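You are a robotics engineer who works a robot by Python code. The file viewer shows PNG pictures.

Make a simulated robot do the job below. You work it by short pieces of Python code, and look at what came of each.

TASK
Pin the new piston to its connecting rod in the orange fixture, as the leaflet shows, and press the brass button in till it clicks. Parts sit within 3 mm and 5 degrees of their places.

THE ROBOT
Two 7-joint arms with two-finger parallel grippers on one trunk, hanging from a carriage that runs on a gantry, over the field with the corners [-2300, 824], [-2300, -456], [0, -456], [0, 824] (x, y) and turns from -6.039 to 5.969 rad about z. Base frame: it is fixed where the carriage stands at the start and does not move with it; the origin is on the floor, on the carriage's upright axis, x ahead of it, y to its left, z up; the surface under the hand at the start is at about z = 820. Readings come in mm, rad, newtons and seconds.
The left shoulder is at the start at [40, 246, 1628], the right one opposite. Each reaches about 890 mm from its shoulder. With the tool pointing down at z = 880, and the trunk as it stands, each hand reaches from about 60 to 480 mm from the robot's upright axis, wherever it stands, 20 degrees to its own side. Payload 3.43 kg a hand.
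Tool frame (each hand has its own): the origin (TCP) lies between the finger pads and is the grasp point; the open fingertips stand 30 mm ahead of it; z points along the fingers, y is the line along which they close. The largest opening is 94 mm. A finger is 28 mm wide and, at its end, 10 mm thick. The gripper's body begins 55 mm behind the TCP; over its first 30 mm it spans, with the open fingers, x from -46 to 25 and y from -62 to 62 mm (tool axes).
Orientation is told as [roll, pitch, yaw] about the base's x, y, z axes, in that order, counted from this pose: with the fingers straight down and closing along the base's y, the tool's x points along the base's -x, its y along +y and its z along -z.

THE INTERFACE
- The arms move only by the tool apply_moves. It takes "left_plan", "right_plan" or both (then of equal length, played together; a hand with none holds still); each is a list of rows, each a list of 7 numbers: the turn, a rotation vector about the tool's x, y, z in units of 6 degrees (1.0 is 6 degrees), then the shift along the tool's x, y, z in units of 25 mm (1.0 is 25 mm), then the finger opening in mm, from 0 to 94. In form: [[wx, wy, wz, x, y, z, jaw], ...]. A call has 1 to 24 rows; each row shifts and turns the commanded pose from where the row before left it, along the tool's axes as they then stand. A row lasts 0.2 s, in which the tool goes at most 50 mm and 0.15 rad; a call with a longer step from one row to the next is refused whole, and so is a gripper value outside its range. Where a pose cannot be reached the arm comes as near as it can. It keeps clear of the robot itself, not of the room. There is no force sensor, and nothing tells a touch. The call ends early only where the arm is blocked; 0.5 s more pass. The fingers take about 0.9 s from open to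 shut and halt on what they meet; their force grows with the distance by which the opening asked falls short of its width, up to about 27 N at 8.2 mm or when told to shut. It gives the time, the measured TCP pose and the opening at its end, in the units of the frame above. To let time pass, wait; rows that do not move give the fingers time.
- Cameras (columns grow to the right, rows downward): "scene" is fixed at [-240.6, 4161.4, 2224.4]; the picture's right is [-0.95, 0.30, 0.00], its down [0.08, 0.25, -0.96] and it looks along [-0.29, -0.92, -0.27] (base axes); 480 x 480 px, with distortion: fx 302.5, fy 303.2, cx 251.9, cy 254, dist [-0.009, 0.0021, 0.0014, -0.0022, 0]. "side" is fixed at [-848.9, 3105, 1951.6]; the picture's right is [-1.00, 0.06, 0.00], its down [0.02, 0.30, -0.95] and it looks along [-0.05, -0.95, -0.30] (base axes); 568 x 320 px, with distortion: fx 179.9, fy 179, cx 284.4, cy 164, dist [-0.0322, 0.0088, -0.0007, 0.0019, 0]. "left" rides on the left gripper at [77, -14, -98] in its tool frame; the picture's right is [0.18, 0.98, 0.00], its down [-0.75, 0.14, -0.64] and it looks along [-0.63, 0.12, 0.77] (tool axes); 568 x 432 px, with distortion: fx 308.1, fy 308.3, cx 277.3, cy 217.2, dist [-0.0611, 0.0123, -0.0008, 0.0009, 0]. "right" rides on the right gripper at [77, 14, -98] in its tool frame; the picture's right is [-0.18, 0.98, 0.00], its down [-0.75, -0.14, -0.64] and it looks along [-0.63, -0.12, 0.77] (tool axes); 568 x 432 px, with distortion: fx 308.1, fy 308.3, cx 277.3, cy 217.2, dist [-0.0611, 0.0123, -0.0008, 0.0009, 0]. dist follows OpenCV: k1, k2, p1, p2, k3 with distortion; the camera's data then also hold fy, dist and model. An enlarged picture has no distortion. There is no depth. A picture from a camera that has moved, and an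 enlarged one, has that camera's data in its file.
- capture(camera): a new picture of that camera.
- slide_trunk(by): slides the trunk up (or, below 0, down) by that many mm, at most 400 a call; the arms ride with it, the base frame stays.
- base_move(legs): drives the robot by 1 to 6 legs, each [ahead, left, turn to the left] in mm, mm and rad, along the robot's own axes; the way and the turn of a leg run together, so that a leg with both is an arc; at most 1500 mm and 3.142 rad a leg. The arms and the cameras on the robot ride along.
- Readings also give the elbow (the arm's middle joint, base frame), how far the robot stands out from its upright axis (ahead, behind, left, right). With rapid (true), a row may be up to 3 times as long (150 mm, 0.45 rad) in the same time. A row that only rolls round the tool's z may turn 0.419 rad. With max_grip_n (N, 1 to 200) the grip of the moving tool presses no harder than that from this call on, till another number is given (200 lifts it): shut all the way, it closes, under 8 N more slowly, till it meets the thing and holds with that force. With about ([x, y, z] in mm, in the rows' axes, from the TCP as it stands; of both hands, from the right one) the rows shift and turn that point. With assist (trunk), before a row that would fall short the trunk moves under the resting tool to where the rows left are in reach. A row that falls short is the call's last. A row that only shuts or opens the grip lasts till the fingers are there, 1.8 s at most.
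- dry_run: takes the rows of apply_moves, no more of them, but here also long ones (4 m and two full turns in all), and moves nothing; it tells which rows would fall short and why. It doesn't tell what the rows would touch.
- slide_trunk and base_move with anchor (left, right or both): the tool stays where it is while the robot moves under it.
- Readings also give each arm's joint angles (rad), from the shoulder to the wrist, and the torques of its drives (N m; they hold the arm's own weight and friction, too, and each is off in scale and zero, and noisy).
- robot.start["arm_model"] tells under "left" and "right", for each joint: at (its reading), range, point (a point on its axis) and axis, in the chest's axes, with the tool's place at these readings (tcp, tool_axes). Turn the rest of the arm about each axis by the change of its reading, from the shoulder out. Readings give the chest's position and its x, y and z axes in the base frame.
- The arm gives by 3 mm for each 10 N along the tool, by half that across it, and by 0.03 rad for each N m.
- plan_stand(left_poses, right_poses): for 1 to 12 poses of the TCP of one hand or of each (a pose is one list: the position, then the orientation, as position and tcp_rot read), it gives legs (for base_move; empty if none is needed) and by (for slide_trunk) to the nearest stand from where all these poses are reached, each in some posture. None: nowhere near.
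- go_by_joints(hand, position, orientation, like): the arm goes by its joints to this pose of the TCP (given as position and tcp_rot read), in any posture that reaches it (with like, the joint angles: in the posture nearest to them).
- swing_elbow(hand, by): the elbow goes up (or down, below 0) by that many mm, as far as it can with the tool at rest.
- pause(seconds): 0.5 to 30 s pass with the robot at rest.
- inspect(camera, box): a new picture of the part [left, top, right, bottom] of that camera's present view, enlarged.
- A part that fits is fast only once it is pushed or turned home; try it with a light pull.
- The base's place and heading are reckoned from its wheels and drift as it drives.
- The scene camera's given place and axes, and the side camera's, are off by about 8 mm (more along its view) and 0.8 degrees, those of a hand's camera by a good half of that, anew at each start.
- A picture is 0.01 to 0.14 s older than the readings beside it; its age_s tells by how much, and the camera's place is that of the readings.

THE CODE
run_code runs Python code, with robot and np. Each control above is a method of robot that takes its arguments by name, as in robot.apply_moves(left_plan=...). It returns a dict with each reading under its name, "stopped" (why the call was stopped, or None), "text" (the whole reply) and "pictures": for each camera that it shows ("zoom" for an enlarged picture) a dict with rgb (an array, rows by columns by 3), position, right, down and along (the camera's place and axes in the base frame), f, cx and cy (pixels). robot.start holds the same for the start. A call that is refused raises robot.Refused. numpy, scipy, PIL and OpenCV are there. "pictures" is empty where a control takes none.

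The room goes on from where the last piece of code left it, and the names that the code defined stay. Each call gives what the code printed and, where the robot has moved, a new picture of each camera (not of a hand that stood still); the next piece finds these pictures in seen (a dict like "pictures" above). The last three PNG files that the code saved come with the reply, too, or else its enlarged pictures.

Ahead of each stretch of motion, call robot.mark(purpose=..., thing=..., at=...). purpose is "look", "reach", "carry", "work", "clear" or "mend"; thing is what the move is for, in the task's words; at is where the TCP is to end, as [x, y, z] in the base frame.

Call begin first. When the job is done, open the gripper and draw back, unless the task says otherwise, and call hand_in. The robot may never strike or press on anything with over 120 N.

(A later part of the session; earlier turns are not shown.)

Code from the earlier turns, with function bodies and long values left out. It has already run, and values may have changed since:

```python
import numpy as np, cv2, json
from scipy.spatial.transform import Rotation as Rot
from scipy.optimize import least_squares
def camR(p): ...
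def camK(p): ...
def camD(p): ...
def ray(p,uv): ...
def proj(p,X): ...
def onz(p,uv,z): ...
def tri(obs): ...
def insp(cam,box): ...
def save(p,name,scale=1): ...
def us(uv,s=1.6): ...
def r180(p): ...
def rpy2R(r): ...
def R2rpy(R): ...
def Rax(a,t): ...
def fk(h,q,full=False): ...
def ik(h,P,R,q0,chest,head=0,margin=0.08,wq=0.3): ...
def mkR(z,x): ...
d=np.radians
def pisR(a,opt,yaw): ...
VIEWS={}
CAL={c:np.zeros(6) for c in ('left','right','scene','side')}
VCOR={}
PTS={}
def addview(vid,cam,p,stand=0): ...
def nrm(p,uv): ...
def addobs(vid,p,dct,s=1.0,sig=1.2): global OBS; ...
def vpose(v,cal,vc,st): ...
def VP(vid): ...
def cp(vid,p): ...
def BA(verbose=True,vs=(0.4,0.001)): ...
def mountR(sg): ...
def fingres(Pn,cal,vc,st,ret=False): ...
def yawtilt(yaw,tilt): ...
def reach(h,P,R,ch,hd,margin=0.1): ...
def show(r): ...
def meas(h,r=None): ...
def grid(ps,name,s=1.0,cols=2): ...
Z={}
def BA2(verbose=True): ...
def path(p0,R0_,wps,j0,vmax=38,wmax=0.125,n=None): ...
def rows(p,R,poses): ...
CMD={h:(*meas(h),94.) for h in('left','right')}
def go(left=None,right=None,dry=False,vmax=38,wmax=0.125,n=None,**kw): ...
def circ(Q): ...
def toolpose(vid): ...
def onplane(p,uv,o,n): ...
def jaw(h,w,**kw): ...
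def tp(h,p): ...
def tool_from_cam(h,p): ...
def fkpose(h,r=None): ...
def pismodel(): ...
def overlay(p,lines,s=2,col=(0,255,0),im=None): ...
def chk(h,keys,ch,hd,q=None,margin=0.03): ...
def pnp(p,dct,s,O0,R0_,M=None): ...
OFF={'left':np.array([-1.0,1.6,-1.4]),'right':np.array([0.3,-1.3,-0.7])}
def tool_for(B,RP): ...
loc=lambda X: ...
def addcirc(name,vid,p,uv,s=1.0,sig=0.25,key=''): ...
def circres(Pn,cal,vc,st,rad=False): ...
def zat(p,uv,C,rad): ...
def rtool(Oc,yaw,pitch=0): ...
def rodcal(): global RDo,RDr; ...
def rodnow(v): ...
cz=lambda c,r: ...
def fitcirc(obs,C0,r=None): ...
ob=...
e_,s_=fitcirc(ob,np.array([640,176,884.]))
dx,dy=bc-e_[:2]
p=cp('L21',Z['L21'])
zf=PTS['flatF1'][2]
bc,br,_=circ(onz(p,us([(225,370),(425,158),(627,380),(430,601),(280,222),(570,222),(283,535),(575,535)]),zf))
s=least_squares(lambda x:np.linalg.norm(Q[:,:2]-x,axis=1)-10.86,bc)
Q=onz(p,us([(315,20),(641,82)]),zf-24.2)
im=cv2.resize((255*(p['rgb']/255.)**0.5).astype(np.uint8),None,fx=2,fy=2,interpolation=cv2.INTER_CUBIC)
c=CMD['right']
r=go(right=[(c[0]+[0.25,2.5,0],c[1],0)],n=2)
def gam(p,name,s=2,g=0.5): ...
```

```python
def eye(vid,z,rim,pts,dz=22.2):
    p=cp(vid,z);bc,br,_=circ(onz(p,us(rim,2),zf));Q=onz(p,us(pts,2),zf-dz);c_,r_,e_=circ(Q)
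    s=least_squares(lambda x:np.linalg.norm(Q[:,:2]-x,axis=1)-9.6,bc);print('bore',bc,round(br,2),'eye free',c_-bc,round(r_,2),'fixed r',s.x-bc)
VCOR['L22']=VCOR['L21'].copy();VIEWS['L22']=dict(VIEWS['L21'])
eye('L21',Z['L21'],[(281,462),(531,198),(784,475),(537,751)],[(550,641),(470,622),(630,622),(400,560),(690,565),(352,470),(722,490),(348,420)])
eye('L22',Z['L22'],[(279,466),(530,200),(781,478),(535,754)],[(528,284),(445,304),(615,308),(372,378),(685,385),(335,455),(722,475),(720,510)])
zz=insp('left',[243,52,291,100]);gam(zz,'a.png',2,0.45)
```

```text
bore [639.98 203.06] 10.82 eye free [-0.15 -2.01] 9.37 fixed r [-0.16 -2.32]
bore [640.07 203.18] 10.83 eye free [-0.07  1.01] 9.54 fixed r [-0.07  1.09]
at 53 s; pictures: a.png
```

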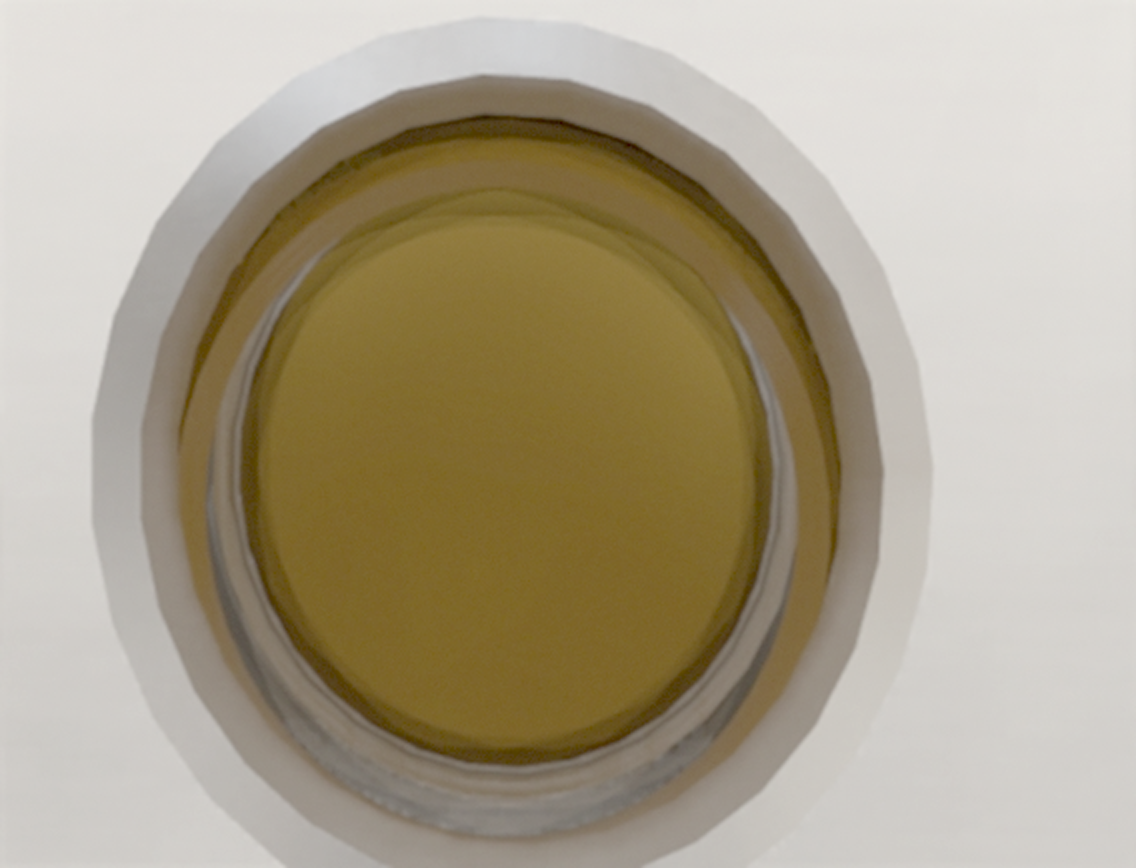

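```python
c=CMD['right'];r=go(right=[(c[0]+[0.05,-0.9,0],c[1],0)],n=1)
Z['L23']=insp('left',[243,52,291,100]);gam(Z['L23'],'a.png',2,0.45)
```

```text
rows 1 max step [(np.float64(0.9), np.float64(0.0))]
t 53.6 stopped None base [-4.9, 43.9, 0.162] chest [-2.7, 42.1, 1233.4]
  left [625.3, 248.5, 959.8] [-0.23 14.9  89.67] jaw 94.0 q [0.888, -0.211, -0.03, 1.037, 0.405, -1.958, 1.213] elb [282.3, 264.2, 1050.2]
  right [638.9, 104.6, 902.6] [  0.06 -30.65  89.9 ] jaw 19.8 q [1.283, 0.239, -1.251, 0.841, -1.222, 0.047, 0.66] elb [401.9, -193.8, 1145.2]
  err right [-0.22 -1.4   0.13] [-0.14  0.06 -0.2 ]
at 54 s; pictures: scene, side, a.png
```

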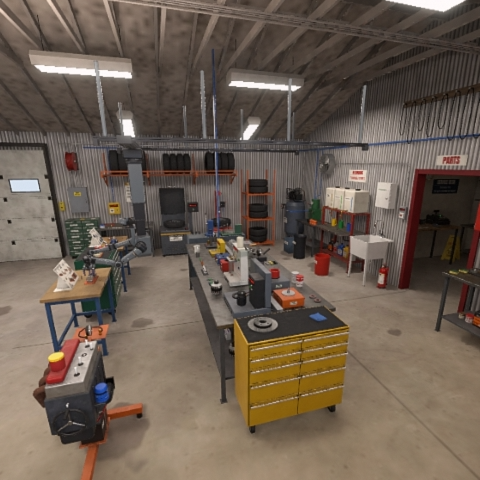

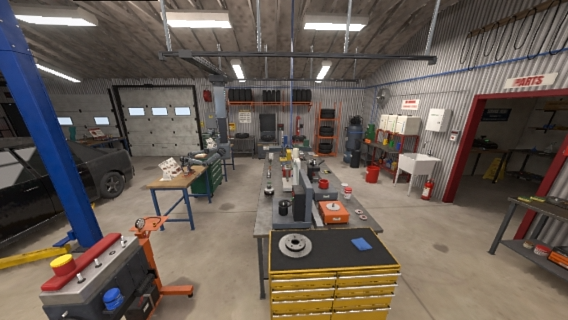

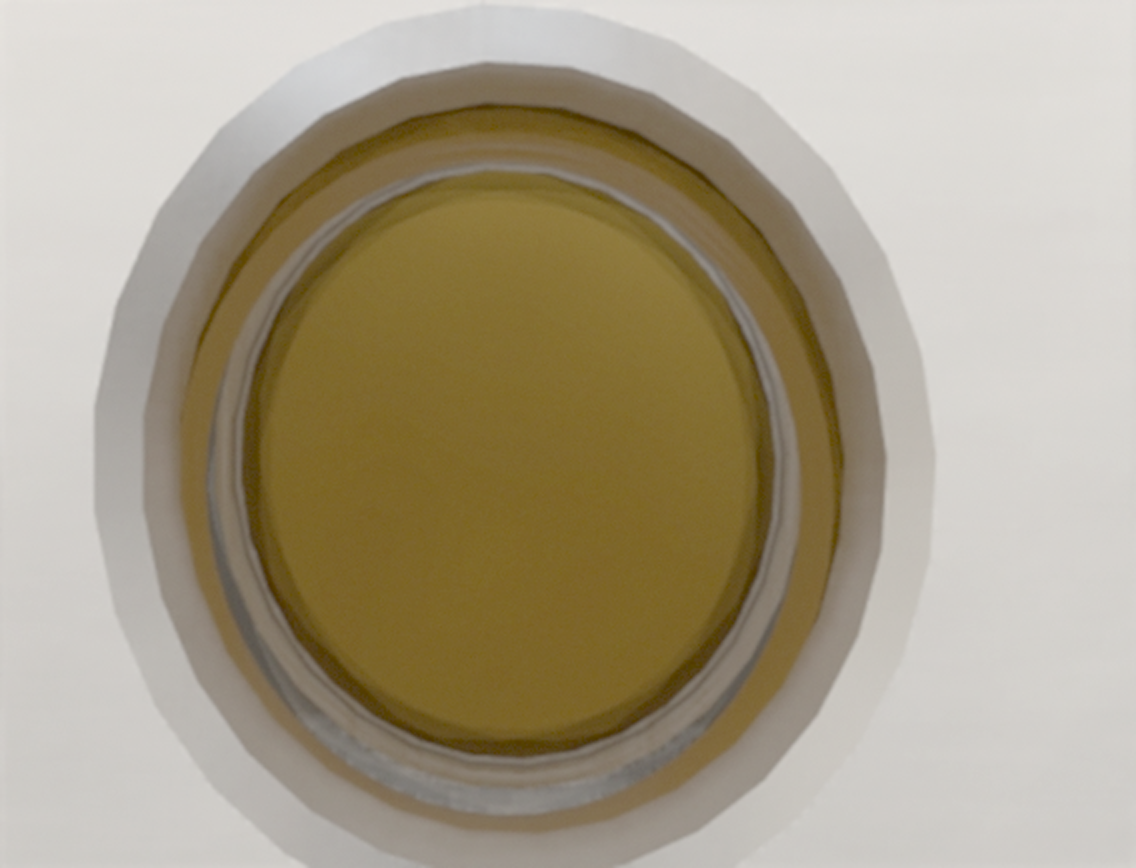

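```python
c=CMD['right'];r=go(right=[(c[0]+[0.0,-0.6,0],c[1],0)],n=1)
Z['L24']=insp('left',[243,52,291,100]);gam(Z['L24'],'a.png',2,0.45)
```

```text
rows 1 max step [(np.float64(0.6), np.float64(0.0))]
t 53.9 stopped None base [-4.9, 43.8, 0.162] chest [-2.8, 42.0, 1233.4]
  left [625.2, 248.4, 959.8] [-0.23 14.9  89.67] jaw 94.0 q [0.888, -0.211, -0.03, 1.037, 0.405, -1.958, 1.213] elb [282.3, 264.2, 1050.2]
  right [638.8, 104.5, 902.4] [  0.06 -30.65  89.9 ] jaw 19.8 q [1.283, 0.239, -1.251, 0.841, -1.223, 0.047, 0.66] elb [401.9, -193.8, 1145.2]
  err right [-0.32 -0.9  -0.07] [-0.14  0.06 -0.2 ]
at 54 s; pictures: scene, side, a.png
```

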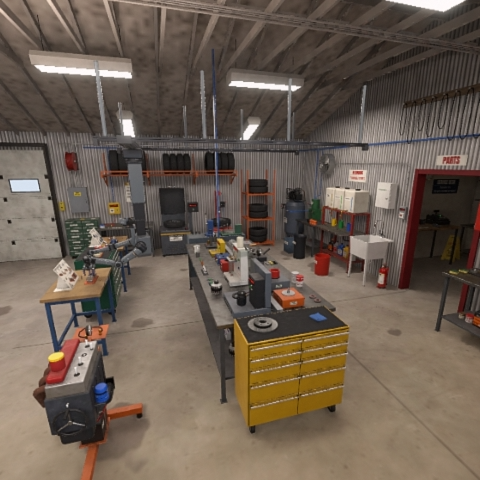

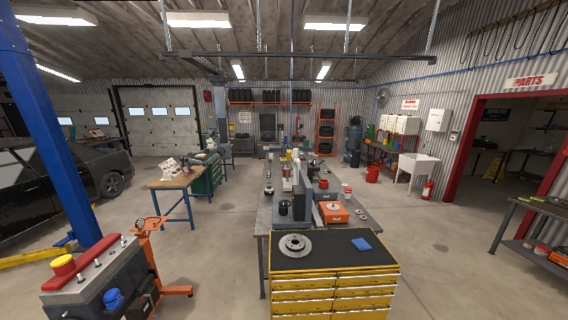

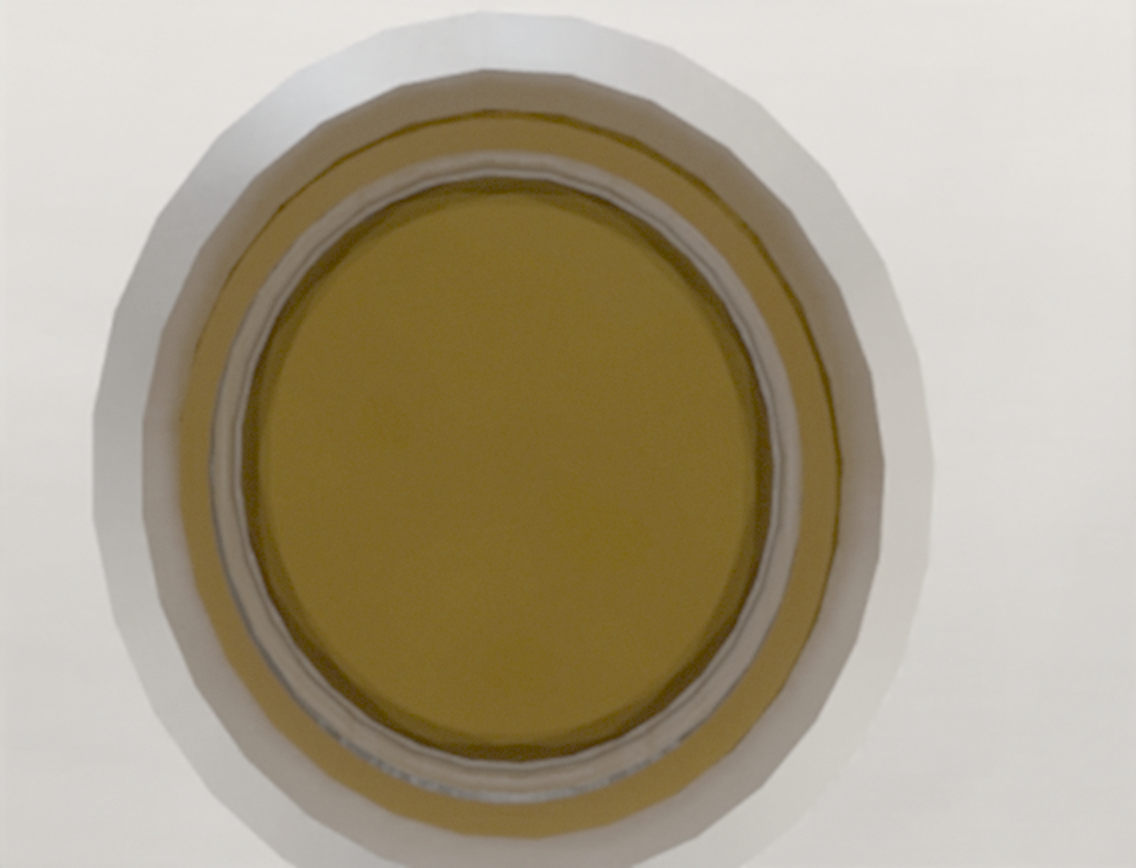

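```python
robot.mark(purpose='clear',thing='connecting rod',at=[640,85,940])
r=jaw('right',33)
Z['L25']=insp('left',[243,52,291,100]);gam(Z['L25'],'a.png',1.5,0.45)
addview('R25','right',seen['right'])
pT=PTS['pinT'];print(pT,PTS['pinB'])
for v,z,uv in(('R18',Z['R18p'],[(228,550),(526,613),(310,514),(440,548),(500,582)]),('R19',Z['R19p'],[(276,625),(70,544),(190,570),(20,552)]),('R2',Z['R2p'],[(403,592),(644,495),(560,456),(470,493),(420,550)])):
    Q=onz(cp(v,z),us(uv),pT[2]-1.3);print(v,np.linalg.norm((Q-pT)[:,:2],axis=1))
print('pin bottom',zat(cp('R18',Z['R18p']),us([(405,47),(500,71),(560,112)]),pT,9.4),zat(cp('R2',Z['R2p']),us([(385,107),(300,143)]),pT,9.4))
```

```text
t 55.4 stopped None base [-4.9, 43.8, 0.162] chest [-2.4, 42.1, 1233.4]
  left [625.7, 248.4, 959.9] [-0.23 14.9  89.67] jaw 94.0 q [0.887, -0.211, -0.03, 1.037, 0.405, -1.958, 1.213] elb [282.3, 264.2, 1050.2]
  right [638.5, 105.4, 903.2] [  0.11 -30.6   89.78] jaw 33.7 q [1.283, 0.241, -1.25, 0.846, -1.223, 0.044, 0.663] elb [406.1, -195.7, 1145.9]
[765.67  53.12 870.13] [766.44  53.23 823.02]
R18 [9.19 9.76 9.55 9.08 9.39]
R19 [9.52 9.15 8.71 8.76]
R2 [9.41 9.54 9.28 9.57 8.96]
pin bottom [[-48.5, -62.0], [-48.7, -65.2], [-48.5, -61.3]] [[-48.6, -63.3], [-48.7, -68.2]]
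at 55 s; pictures: scene, right, side, a.png
```

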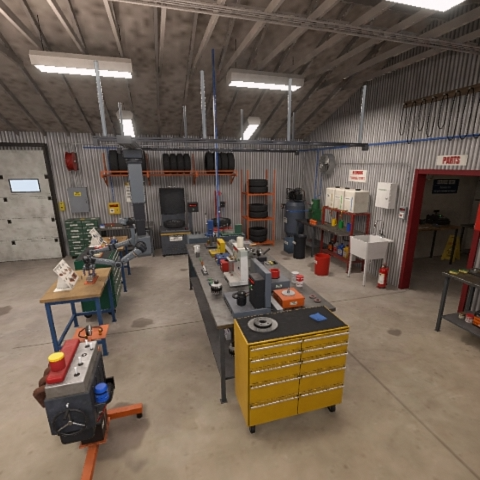

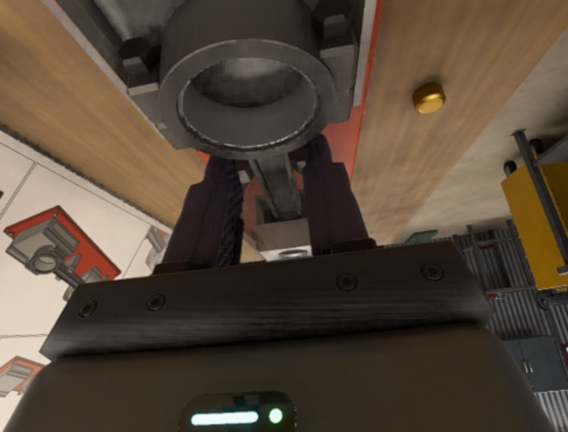

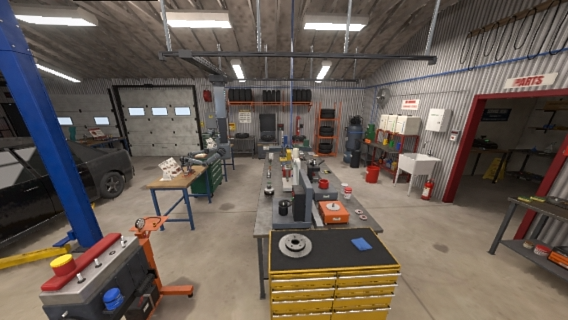

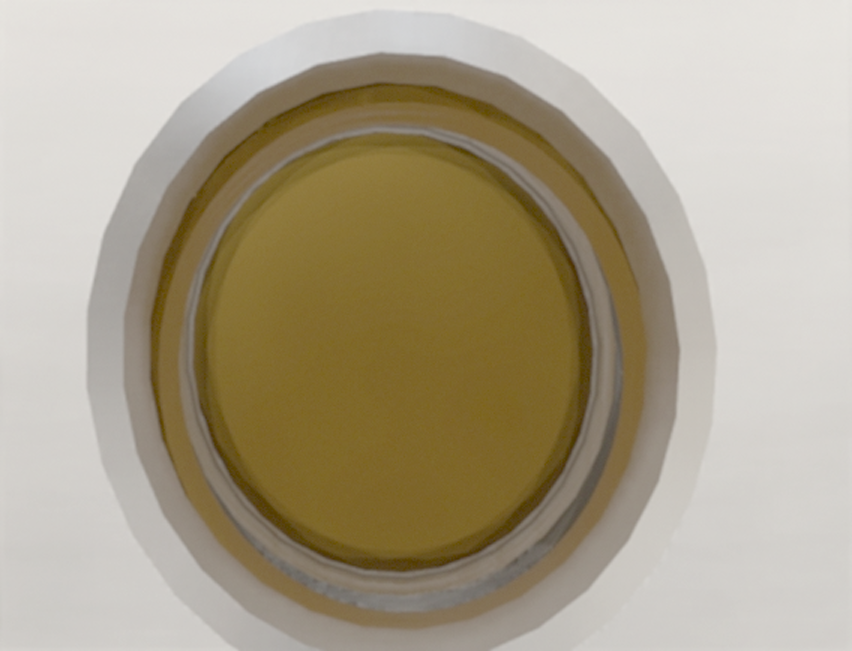

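```python
OFF['right']=np.array([0.5,-1.6,0.0])
Rpin=yawtilt(45,30);Pg=PTS['pinT']-[0,0,16];gpin=Pg-Rpin@[4,0,29]
c=CMD['right']
W=[(c[0]+[1,-12,30],c[1],36),(np.array([690,60,936.]),yawtilt(68,30),42),(gpin-34*Rpin[:,2]-OFF['right'],Rpin,44)]
r=go(right=W,dry=True,vmax=22)
r2=go(right=W+[(gpin-OFF['right'],Rpin,44)],dry=True,vmax=22)
if 'every row' in r['text'] and 'every row' in r2['text']:
    robot.mark(purpose='reach',thing='piston pin',at=[float(v) for v in gpin])
    r=go(right=W,vmax=22)
    addview('R26','right',seen['right']);uv=proj(cp('R26',seen['right']),Pg);Z['R26p']=insp('right',[uv[0]-70,uv[1]-80,uv[0]+70,uv[1]+50]);save(Z['R26p'],'a.png',1.6)
    Z['L26']=insp('left',[243,52,291,100]);gam(Z['L26'],'b.png',1.5,0.45)
```

```text
rows 10 max step [(np.float64(21.4), np.float64(0.113))]
every row is in reach
rows 12 max step [(np.float64(20.8), np.float64(0.11))]
every row is in reach
rows 10 max step [(np.float64(21.4), np.float64(0.113))]
t 58.0 stopped None base [-4.9, 43.8, 0.162] chest [-2.4, 42.0, 1233.4]
  left [625.7, 248.4, 960.0] [-0.23 14.9  89.67] jaw 94.0 q [0.888, -0.211, -0.03, 1.037, 0.405, -1.958, 1.213] elb [282.3, 264.2, 1050.2]
  right [743.6, 32.6, 910.6] [  0.11 -30.08  44.81] jaw 43.6 q [1.271, 0.276, -1.141, 0.745, -1.047, -0.279, 1.162] elb [407.6, -207.4, 1148.8]
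  err right [-1.74 -2.3  -0.09] [ 0.13  0.01 -0.14]
Traceback (most recent call last):
  File "code75", line 11, in <module>
    addview('R26','right',seen['right']);uv=proj(cp('R26',seen['right']),Pg);Z['R26p']=insp('right',[uv[0]-70,uv[1]-80,uv[0]+70,uv[1]+50]);save(Z['R26p'],'a.png',1.6)
                                                                                       ~~~~^^^^^^^^^^^^^^^^^^^^^^^^^^^^^^^^^^^^^^^^^^^^^^^
  File "code5", line 31, in insp
    return robot.inspect(camera=cam,box=[int(v) for v in box])['pictures']['zoom']
           ~~~~~~~~~~~~~^^^^^^^^^^^^^^^^^^^^^^^^^^^^^^^^^^^^^^
Refused: -148 is not a number from 0 to 568
at 58 s; pictures: scene, right, side
```

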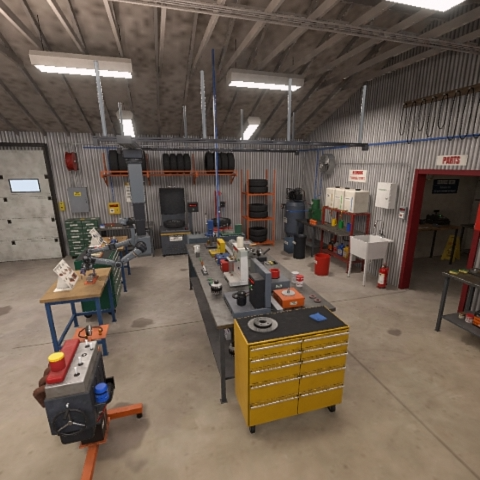

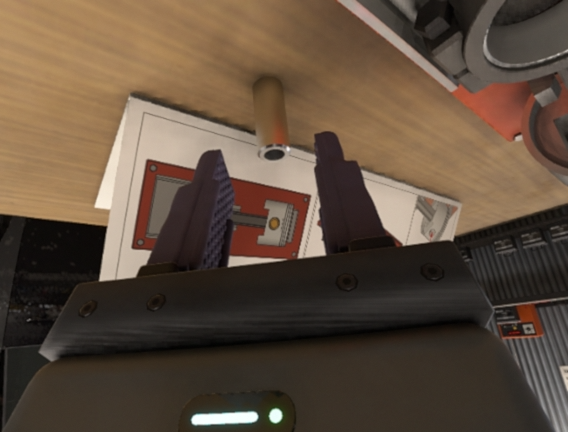

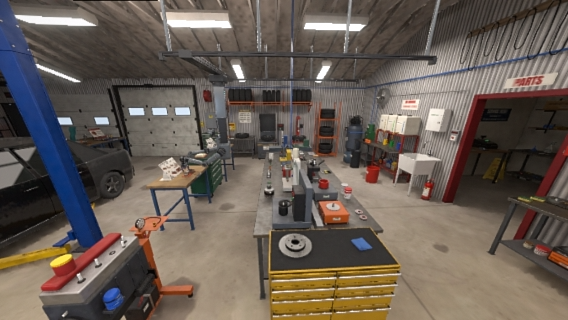

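```python
def setview(v,p):
    cam=VIEWS[v]['cam'] if v in VIEWS else ('left' if v[0]=='L' else 'right');addview(v,cam,p);VCOR[v]=np.zeros(6)
for v,k in(('L11','L11f'),('L12','L12f'),('R15','R15b'),('R16','R16b'),('R19','R19p'),('R20','R20s')): setview(v,Z[k])
for v in('R25','L22'): VIEWS.pop(v,None)
Z['R26p']=insp('right',[215,65,335,175]);setview('R26',Z['R26p']);Z['R26f']=insp('right',[430,40,568,175])
BA2(False);print({v:np.round(np.linalg.norm(VCOR[v][:3]),1) for v in VIEWS});print(CAL['left'][:3],np.degrees(CAL['left'][3:]),CAL['right'][:3],np.degrees(CAL['right'][3:]),fingres(PTS,CAL,0,0,True)[0])
for k in('hole','seatNL','seatFL','flatF1','flatN1','flatF2','pinT','btn','tabL','tabR'):print(k,PTS[k])
grid([Z['R26p'],Z['R26f']],'a.png',1.6)
Z['L26']=insp('left',[243,52,291,100]);gam(Z['L26'],'b.png',1.5,0.45)
```

```text
{'L0': np.float64(0.8), 'R0': np.float64(0.5), 'SC': np.float64(0.1), 'SD': np.float64(0.0), 'L1': np.float64(0.6), 'R1': np.float64(0.5), 'L2': np.float64(1.1), 'R2': np.float64(0.7), 'L3': np.float64(1.1), 'L4': np.float64(0.7), 'L5': np.float64(0.0), 'R5': np.float64(0.7), 'L8': np.float64(0.4), 'L9': np.float64(0.6), 'L10': np.float64(2.1), 'L11': np.float64(2.1), 'L12': np.float64(1.2), 'L14': np.float64(0.4), 'R14': np.float64(1.0), 'R15': np.float64(0.2), 'R16': np.float64(1.3), 'R18': np.float64(0.5), 'L18': np.float64(0.5), 'R19': np.float64(1.3), 'L19': np.float64(0.6), 'R20': np.float64(1.0), 'L20': np.float64(0.4), 'L21': np.float64(0.4), 'R26': np.float64(0.0)}
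[-1.91 -2.49 15.46] [ 0.31 -0.26  0.11] [ 1.3   3.46 -7.51] [-0.4   0.67 -0.35] [13.6  47.57 27.95]
hole [639.96 203.06 842.62]
seatNL [618.32 187.06 842.61]
seatFL [662.47 186.89 842.58]
flatF1 [661.82 187.5  904.4 ]
flatN1 [617.85 187.23 904.4 ]
flatF2 [661.41 219.5  904.41]
pinT [765.97  53.15 869.82]
btn [537.72 155.94 832.12]
tabL [472.79 611.08 821.15]
tabR [ 472.04 -343.58  820.96]
at 58 s; pictures: a.png, b.png
```

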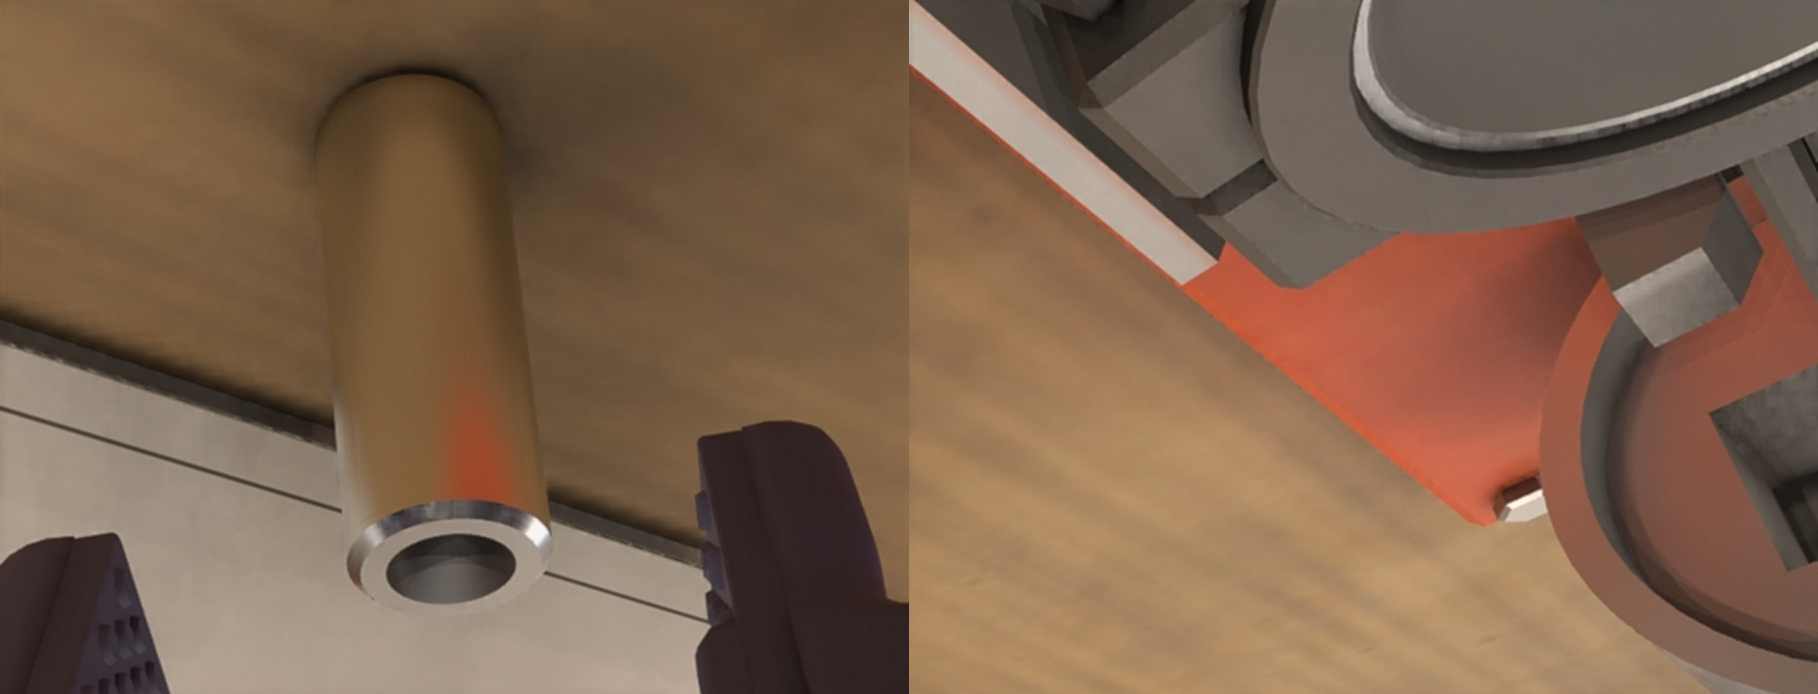

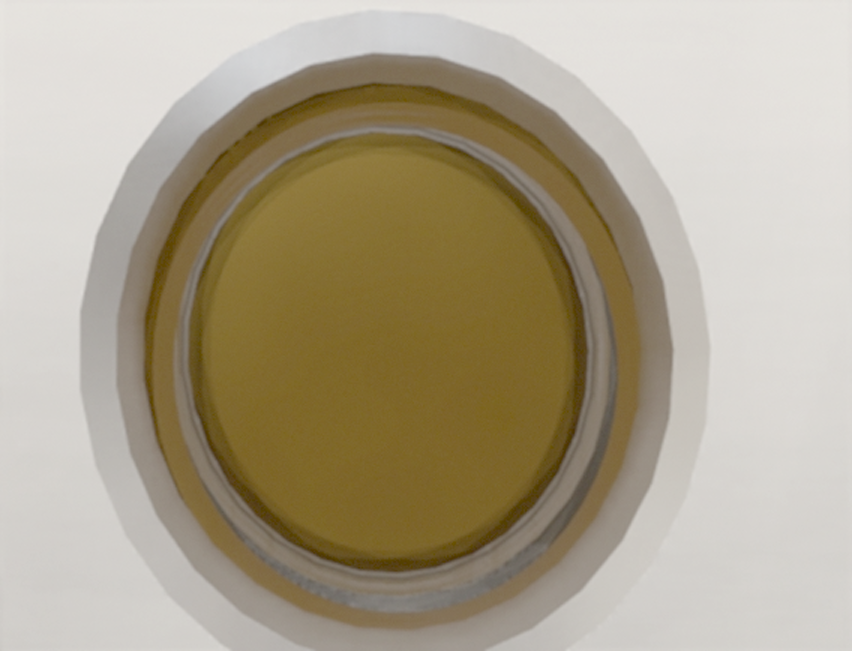

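```python
addobs('R26',Z['R26p'],{'pinT':(451,568.5)},1.6,1.2);addobs('R26',Z['R26f'],{'fkFo':(746,347),'fkFi':(831,304),'slotB':(799,412),'slotT':(877,571)},1.6,2)
BA2(False);pt,Rt=toolpose('R26');pT=PTS['pinT'].copy();print(pT,pt-CMD['right'][0],np.degrees(Rot.from_matrix(Rt@CMD['right'][1].T).as_rotvec()))
FZ=fingres(PTS,CAL,0,0,True)[0][2]
want=pT-[0,0,16]-Rt@[3.5,0,FZ];dl=want-pt;print('delta',dl,Rt.T@dl)
c=CMD['right'];r=go(right=[(c[0]+dl,c[1],36)],vmax=14)
Z['R27p']=insp('right',[205,85,345,225]);setview('R27',Z['R27p']);save(Z['R27p'],'a.png',2)
```

```text
[766.08  53.25 869.94] [-0.32 -2.97 -0.43] [ 0.06 -0.01 -0.04]
delta [ 13.3   13.55 -30.36] [-1.23  0.17 35.79]
rows 5 max step [(np.float64(9.9), np.float64(0.0))]
t 59.4 stopped None base [-4.9, 43.8, 0.162] chest [-2.4, 42.2, 1233.4]
  left [625.7, 248.6, 960.1] [-0.23 14.78 89.67] jaw 94.0 q [0.888, -0.211, -0.03, 1.037, 0.405, -1.958, 1.213] elb [282.3, 264.2, 1050.2]
  right [756.7, 48.5, 881.0] [  0.23 -29.97  44.92] jaw 36.7 q [1.286, 0.133, -1.183, 0.463, -0.965, -0.194, 1.038] elb [406.3, -160.0, 1150.1]
  err right [-1.95  0.05  0.67] [0.12 0.16 0.03]
at 59 s; pictures: scene, right, side, a.png
```

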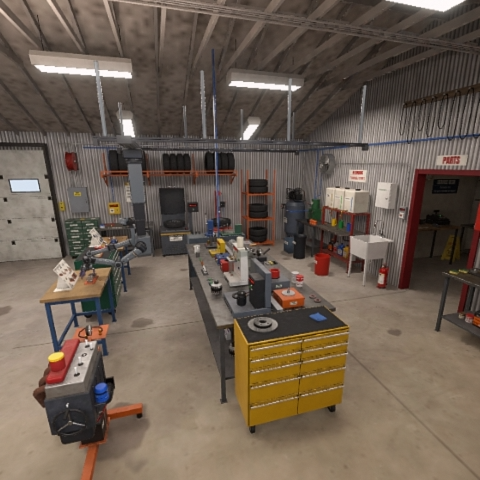

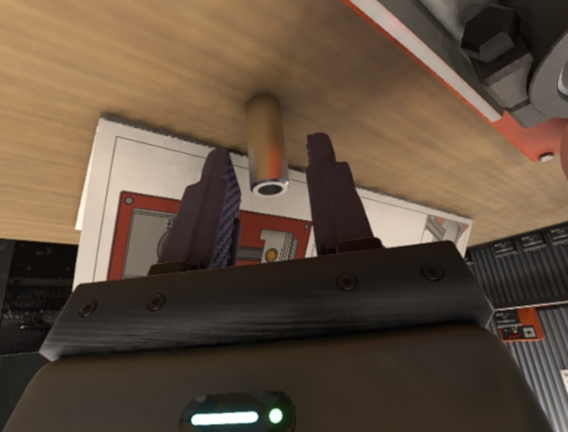

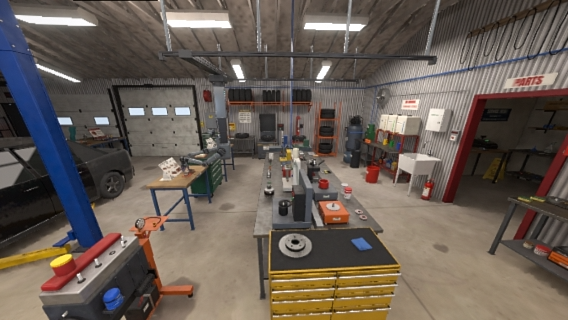

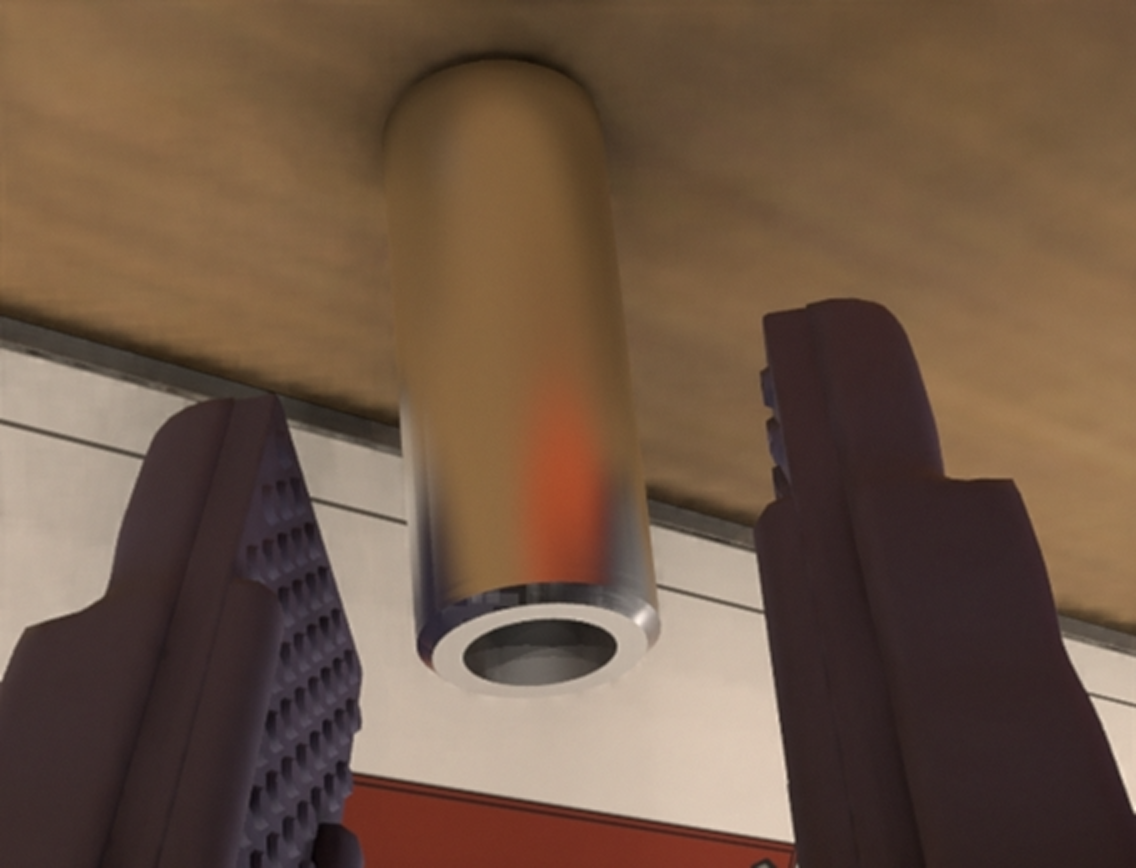

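```python
addobs('R27',Z['R27p'],{'pinT':(540,652.5)},2,1.2);BA2(False);pt,Rt=toolpose('R27');print('pin top in tool',Rt.T@(PTS['pinT']-pt),pt-CMD['right'][0])
# direct: cylinder silhouettes in the tool frame
def cylfit(p,left,right,top,T0,a0,r=9.35,wa=0):
    # left,right: silhouette pixels; top: pixel of top-face centre
    dl=ray(p,np.vstack([left,right]));dt=ray(p,top);o=p['position']
    def f(x):
        a=Rot.from_rotvec([x[3],x[4],0]).as_matrix()@a0;n=np.cross(dl,a);n/=np.linalg.norm(n,axis=1)[:,None]
        return np.r_[np.abs(n@(x[:3]-o))-r,np.cross(x[:3]-o,dt),wa*x[3:5]]
    s=least_squares(f,np.r_[T0,0,0]);return s.x[:3],Rot.from_rotvec([s.x[3],s.x[4],0]).as_matrix()@a0,np.abs(s.fun).max()
up=Rt.T@[0,0,1.]
print(cylfit(tp('right',Z['R27p']),us([(384,160),(400,400),(416,640)],2),us([(603,130),(631,380),(659,610)],2),us((540,652.5),2),Rt.T@(PTS['pinT']-pt),up,wa=30),up)
```

```text
pin top in tool [-4.7  -1.53 14.22] [-1.58 -2.01 -0.42]
(array([-3.28, -1.2 , 12.19]), array([-0.5 , -0.  , -0.87]), np.float64(0.06036350712859928)) [-0.5   0.   -0.87]
at 59 s; pictures: none, as the robot has not moved
```

```python
c=CMD['right'];tgt=c[0]+c[1]@[0,-1.2,0]
r=show(robot.apply_moves(right_plan=rows(c[0],c[1],[(tgt,c[1],30),(tgt,c[1],0),(tgt,c[1],0)])));CMD['right']=(tgt,c[1],0.)
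Z['R28p']=insp('right',[205,85,345,225]);save(Z['R28p'],'a.png',2)
```

```text
t 60.4 stopped None base [-4.9, 43.8, 0.162] chest [-2.4, 42.0, 1233.4]
  left [626.0, 247.9, 959.0] [-0.23 14.9  89.67] jaw 94.0 q [0.888, -0.211, -0.03, 1.037, 0.405, -1.958, 1.213] elb [282.3, 264.2, 1050.2]
  right [759.3, 45.8, 880.4] [  0.11 -29.97  44.92] jaw 17.8 q [1.29, 0.127, -1.185, 0.443, -0.963, -0.187, 1.03] elb [403.6, -157.2, 1152.1]
at 60 s; pictures: scene, right, side, a.png
```

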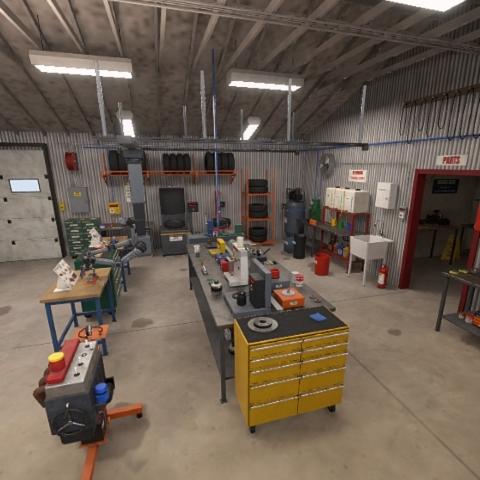

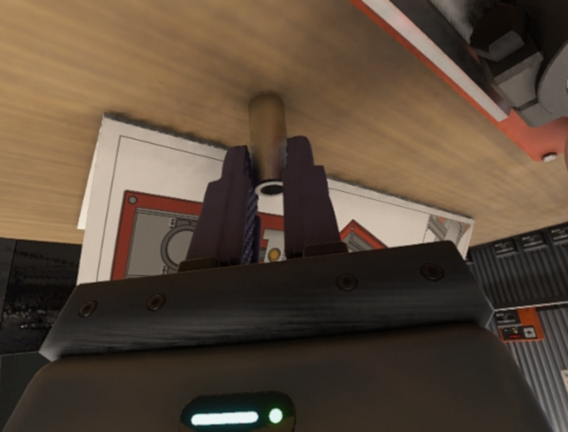

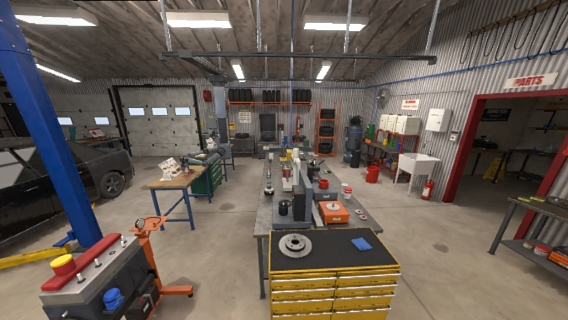

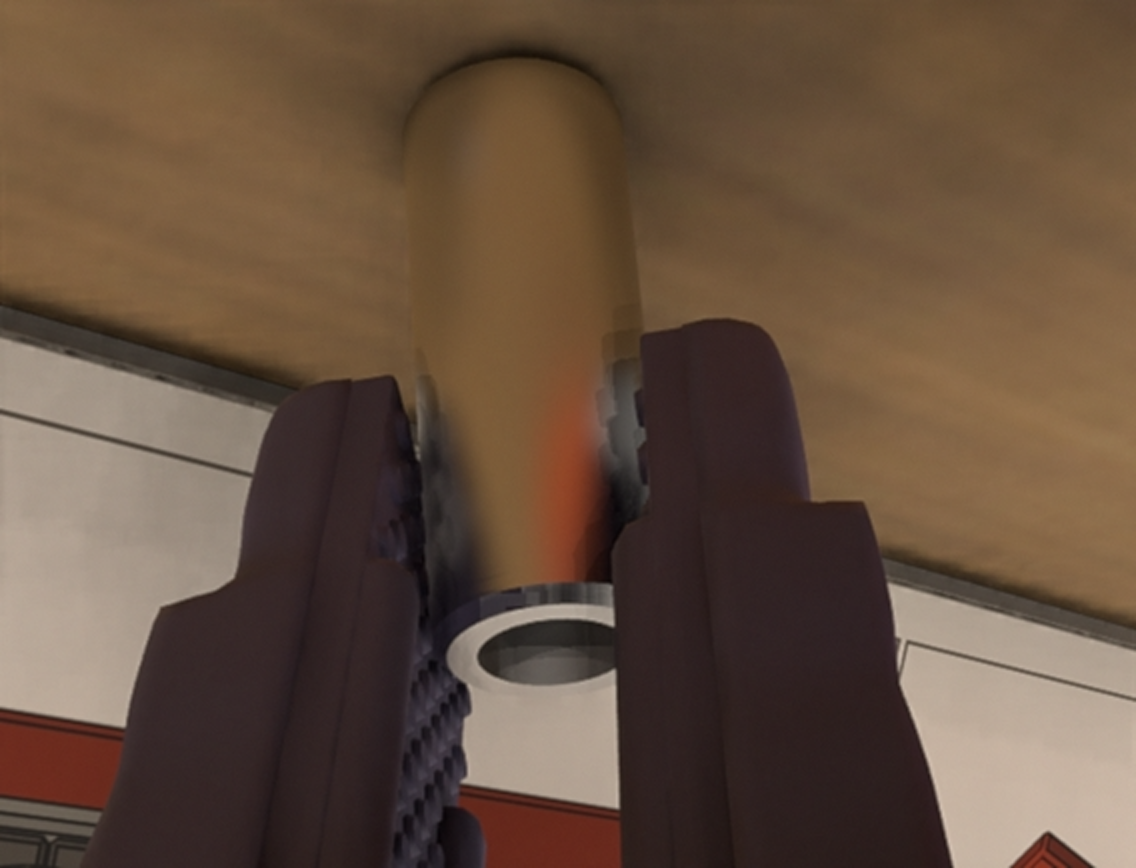

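```python
Tt=np.array([-4.1,-0.15,13.4]);Ut=np.array([-0.5,0,-np.sqrt(.75)]);PL_=48.7
BORE=(PTS['flatF1']+PTS['flatN1'])/2+[0,15.95,0];print(BORE)
OFF['right']=np.array([-0.3,-2.0,-0.2])
def pintool(Pb,yaw): R=yawtilt(yaw,30);return np.array(Pb)-R@(Tt-PL_*Ut)-OFF['right'],R
c=CMD['right']
WR=[(c[0]+[-5,3,40],Rax([0,0,1],d(3))@c[1],0),(*pintool([712,115,915],66),0),(*pintool(BORE+[0,0,13],90),0)]
WL=[(np.array([570,285,950.]),yawtilt(90,-12),70),(np.array([522,270,912.]),yawtilt(90,-10),42)]
r=go(left=WL,right=WR,dry=True,vmax=24)
r2=go(left=WL,right=WR+[(*pintool(BORE-[0,0,25],90),0)],dry=True,vmax=24)
```

```text
[639.81 203.33 904.42]
rows 13 max step [(np.float64(13.8), np.float64(0.009)), (np.float64(23.9), np.float64(0.079))]
left hand would fall short: row 4, 5, 6, 7, 8 (row 4: joint 6 at its end (1 is at the shoulder); short by 9.0 mm and 0.0 rad; another posture of the arm reaches the last pose; with assist the robot looks for a place from which the rows are in reach)
rows 14 max step [(np.float64(12.8), np.float64(0.008)), (np.float64(29.2), np.float64(0.084))]
left hand would fall short: row 4, 5, 6, 7, 8, 10 (row 4: joint 6 at its end (1 is at the shoulder); short by 11.0 mm and 0.017 rad; another posture of the arm reaches the last pose; with assist the robot looks for a place from which the rows are in reach)
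at 60 s; pictures: scene, side
```

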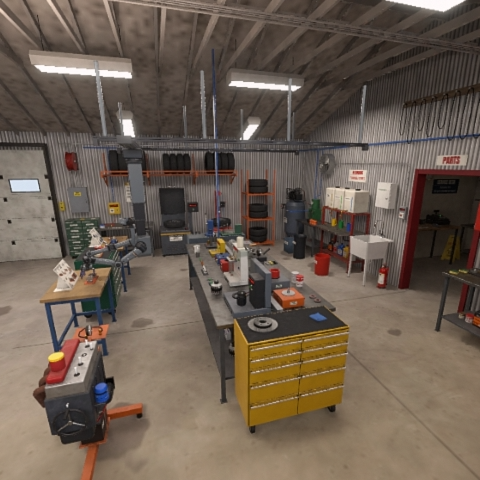

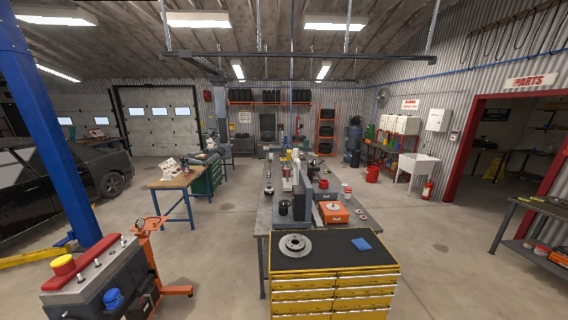

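```python
lean=lambda a,R:Rax([0,1,0],-d(a))@R
WL=[(np.array([585,285,952.]),lean(12,yawtilt(90,-12)),70),(np.array([545,275,915.]),lean(16,yawtilt(90,-10)),42)]
r=go(left=WL,right=WR+[(*pintool(BORE-[0,0,25],90),0)],dry=True,vmax=24)
keys=[(WL[1][0],WL[1][1]),([538,156,890],yawtilt(90,0)),([538,156,855],yawtilt(90,0)),([560,170,925],yawtilt(90,0)),([600,190,950],yawtilt(90,0)),([640,203,950],yawtilt(90,0)),([640,203,932],yawtilt(90,0))]
for z in(1233,1270,1300,1330):print(z,chk('left',keys,[-2.4,42,z],0.16))
```

```text
rows 14 max step [(np.float64(11.3), np.float64(0.034)), (np.float64(29.2), np.float64(0.084))]
every row is in reach
1233 [(0, -0.11, 1.65, -1.86), (0, -0.18, 1.39, -1.98), (0, -0.18, 1.33, -1.89), (9, -0.23, 1.35, -1.98), (2, -0.23, 1.17, -1.98), (0, -0.24, 0.92, -1.87), (0, -0.24, 0.9, -1.84)]
1270 [(0, -0.12, 1.59, -1.77), (0, -0.14, 1.28, -1.91), (0, -0.17, 1.21, -1.81), (0, -0.15, 1.24, -1.96), (0, -0.19, 1.07, -1.92), (0, -0.25, 0.8, -1.78), (0, -0.26, 0.77, -1.74)]
1300 [(0, -0.16, 1.54, -1.69), (0, -0.17, 1.2, -1.83), (0, -0.21, 1.12, -1.72), (0, -0.16, 1.18, -1.89), (0, -0.2, 1.01, -1.85), (0, -0.26, 0.75, -1.71), (0, -0.27, 0.71, -1.65)]
1330 [(0, -0.21, 1.5, -1.6), (0, -0.2, 1.15, -1.74), (0, -0.23, 1.06, -1.63), (0, -0.19, 1.13, -1.8), (0, -0.22, 0.97, -1.77), (0, -0.26, 0.7, -1.63), (0, -0.26, 0.64, -1.57)]
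at 60 s; pictures: scene, side
```

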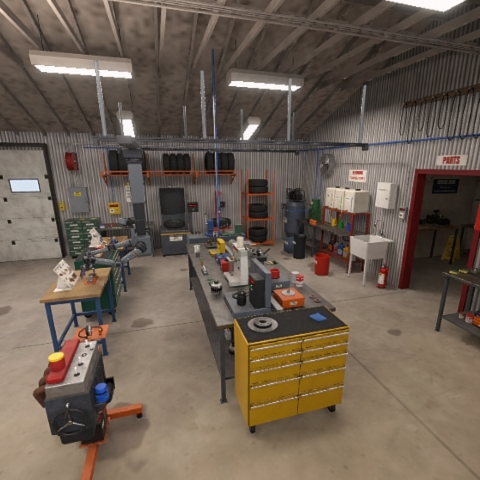

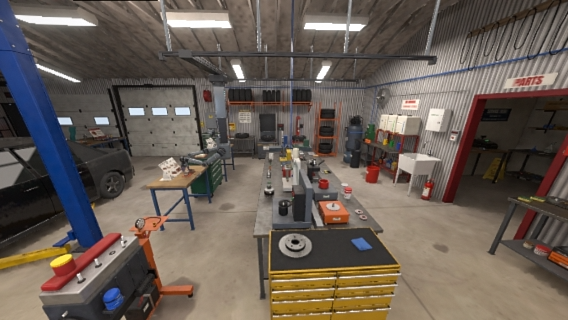

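```python
robot.mark(purpose='carry',thing='piston pin',at=[float(v) for v in pintool(BORE-[0,0,25],90)[0]])
r=go(left=WL,right=WR,vmax=24)
Z['R29p']=insp('right',[205,85,345,225]);setview('R29',Z['R29p']);save(Z['R29p'],'a.png',2)
```

```text
rows 13 max step [(np.float64(12.2), np.float64(0.036)), (np.float64(23.9), np.float64(0.079))]
t 63.8 stopped None base [-4.9, 43.8, 0.162] chest [-2.4, 42.1, 1233.3]
  left [542.7, 275.9, 911.9] [-16.33   9.91  87.09] jaw 46.4 q [0.417, -0.145, -0.099, 1.674, 0.347, -1.847, 1.201] elb [168.1, 265.2, 939.7]
  right [640.8, 193.9, 976.4] [  0.   -30.02  90.01] jaw 17.8 q [1.466, -0.054, -1.285, 0.508, -1.286, 0.099, 0.681] elb [404.5, -93.2, 1209.2]
  err left [-2.3  0.9 -3.1] [-0.31 -0.08 -0.11]
  err right [ 0.84 -1.17  0.53] [0.02 0.   0.01]
at 64 s; pictures: scene, right, left, side, a.png
```

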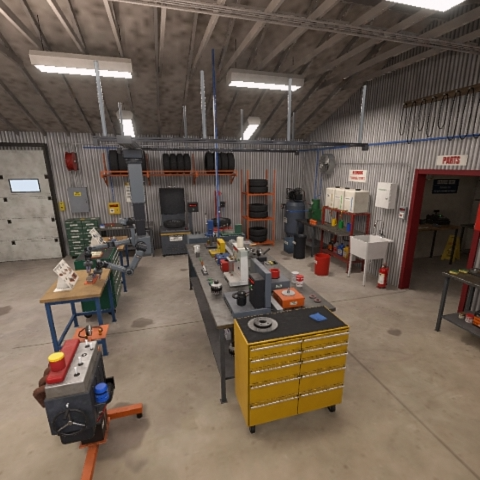

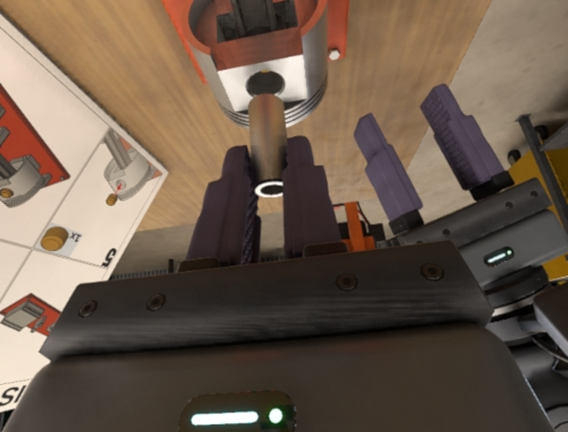

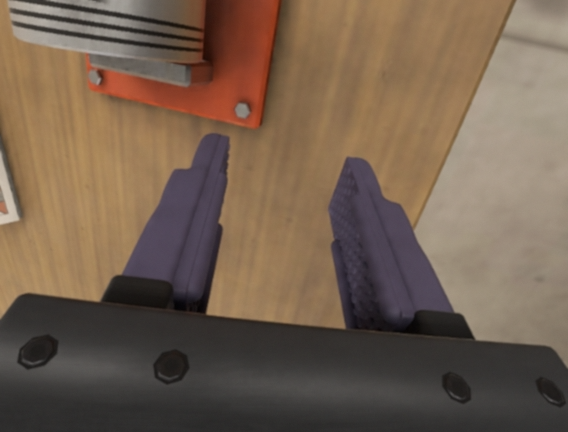

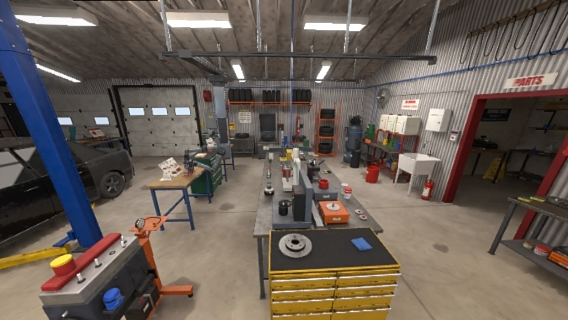

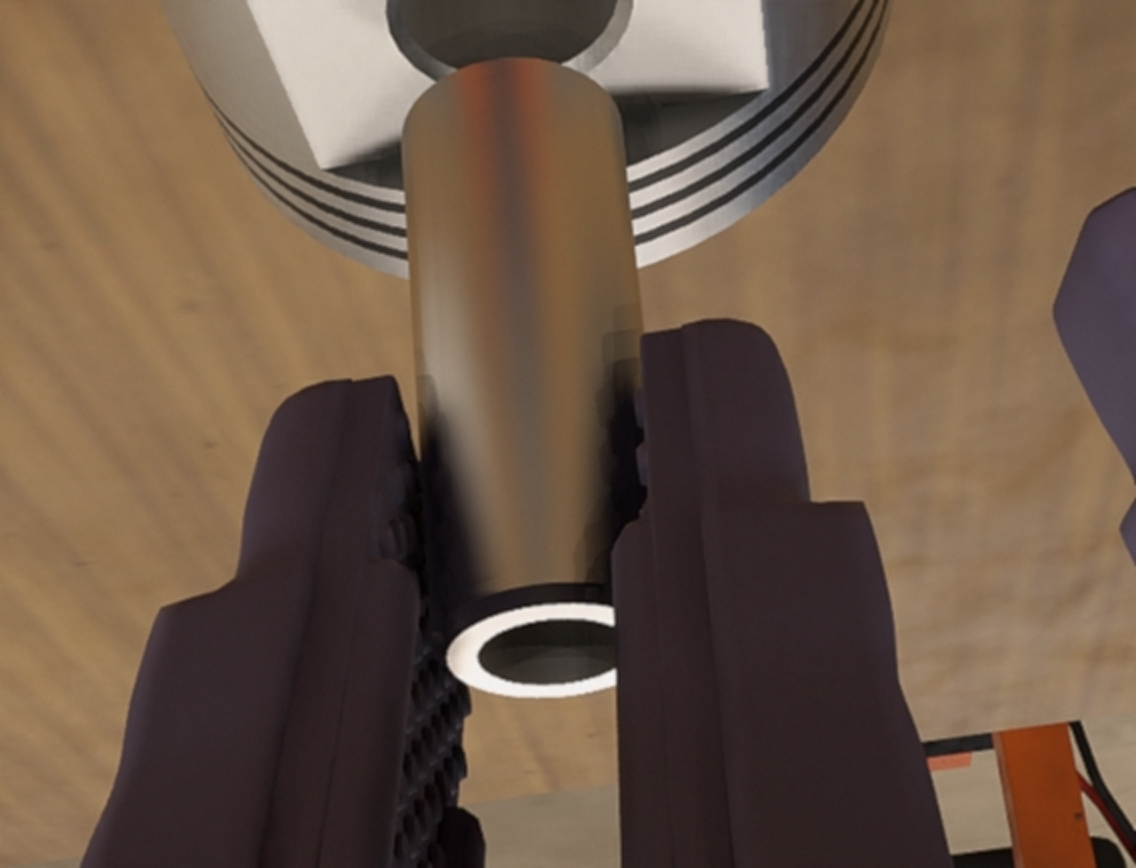

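```python
Z['R29f']=insp('right',[205,15,350,125]);save(Z['R29f'],'a.png',2)
Z['SCq']=insp('scene',[84,268,98,286]);Z['SDq']=insp('side',[182,160,194,174]);save(Z['SCq'],'b.png',1.5);save(Z['SDq'],'c.png',1.5)
```

```text
at 64 s; pictures: a.png, b.png, c.png
```

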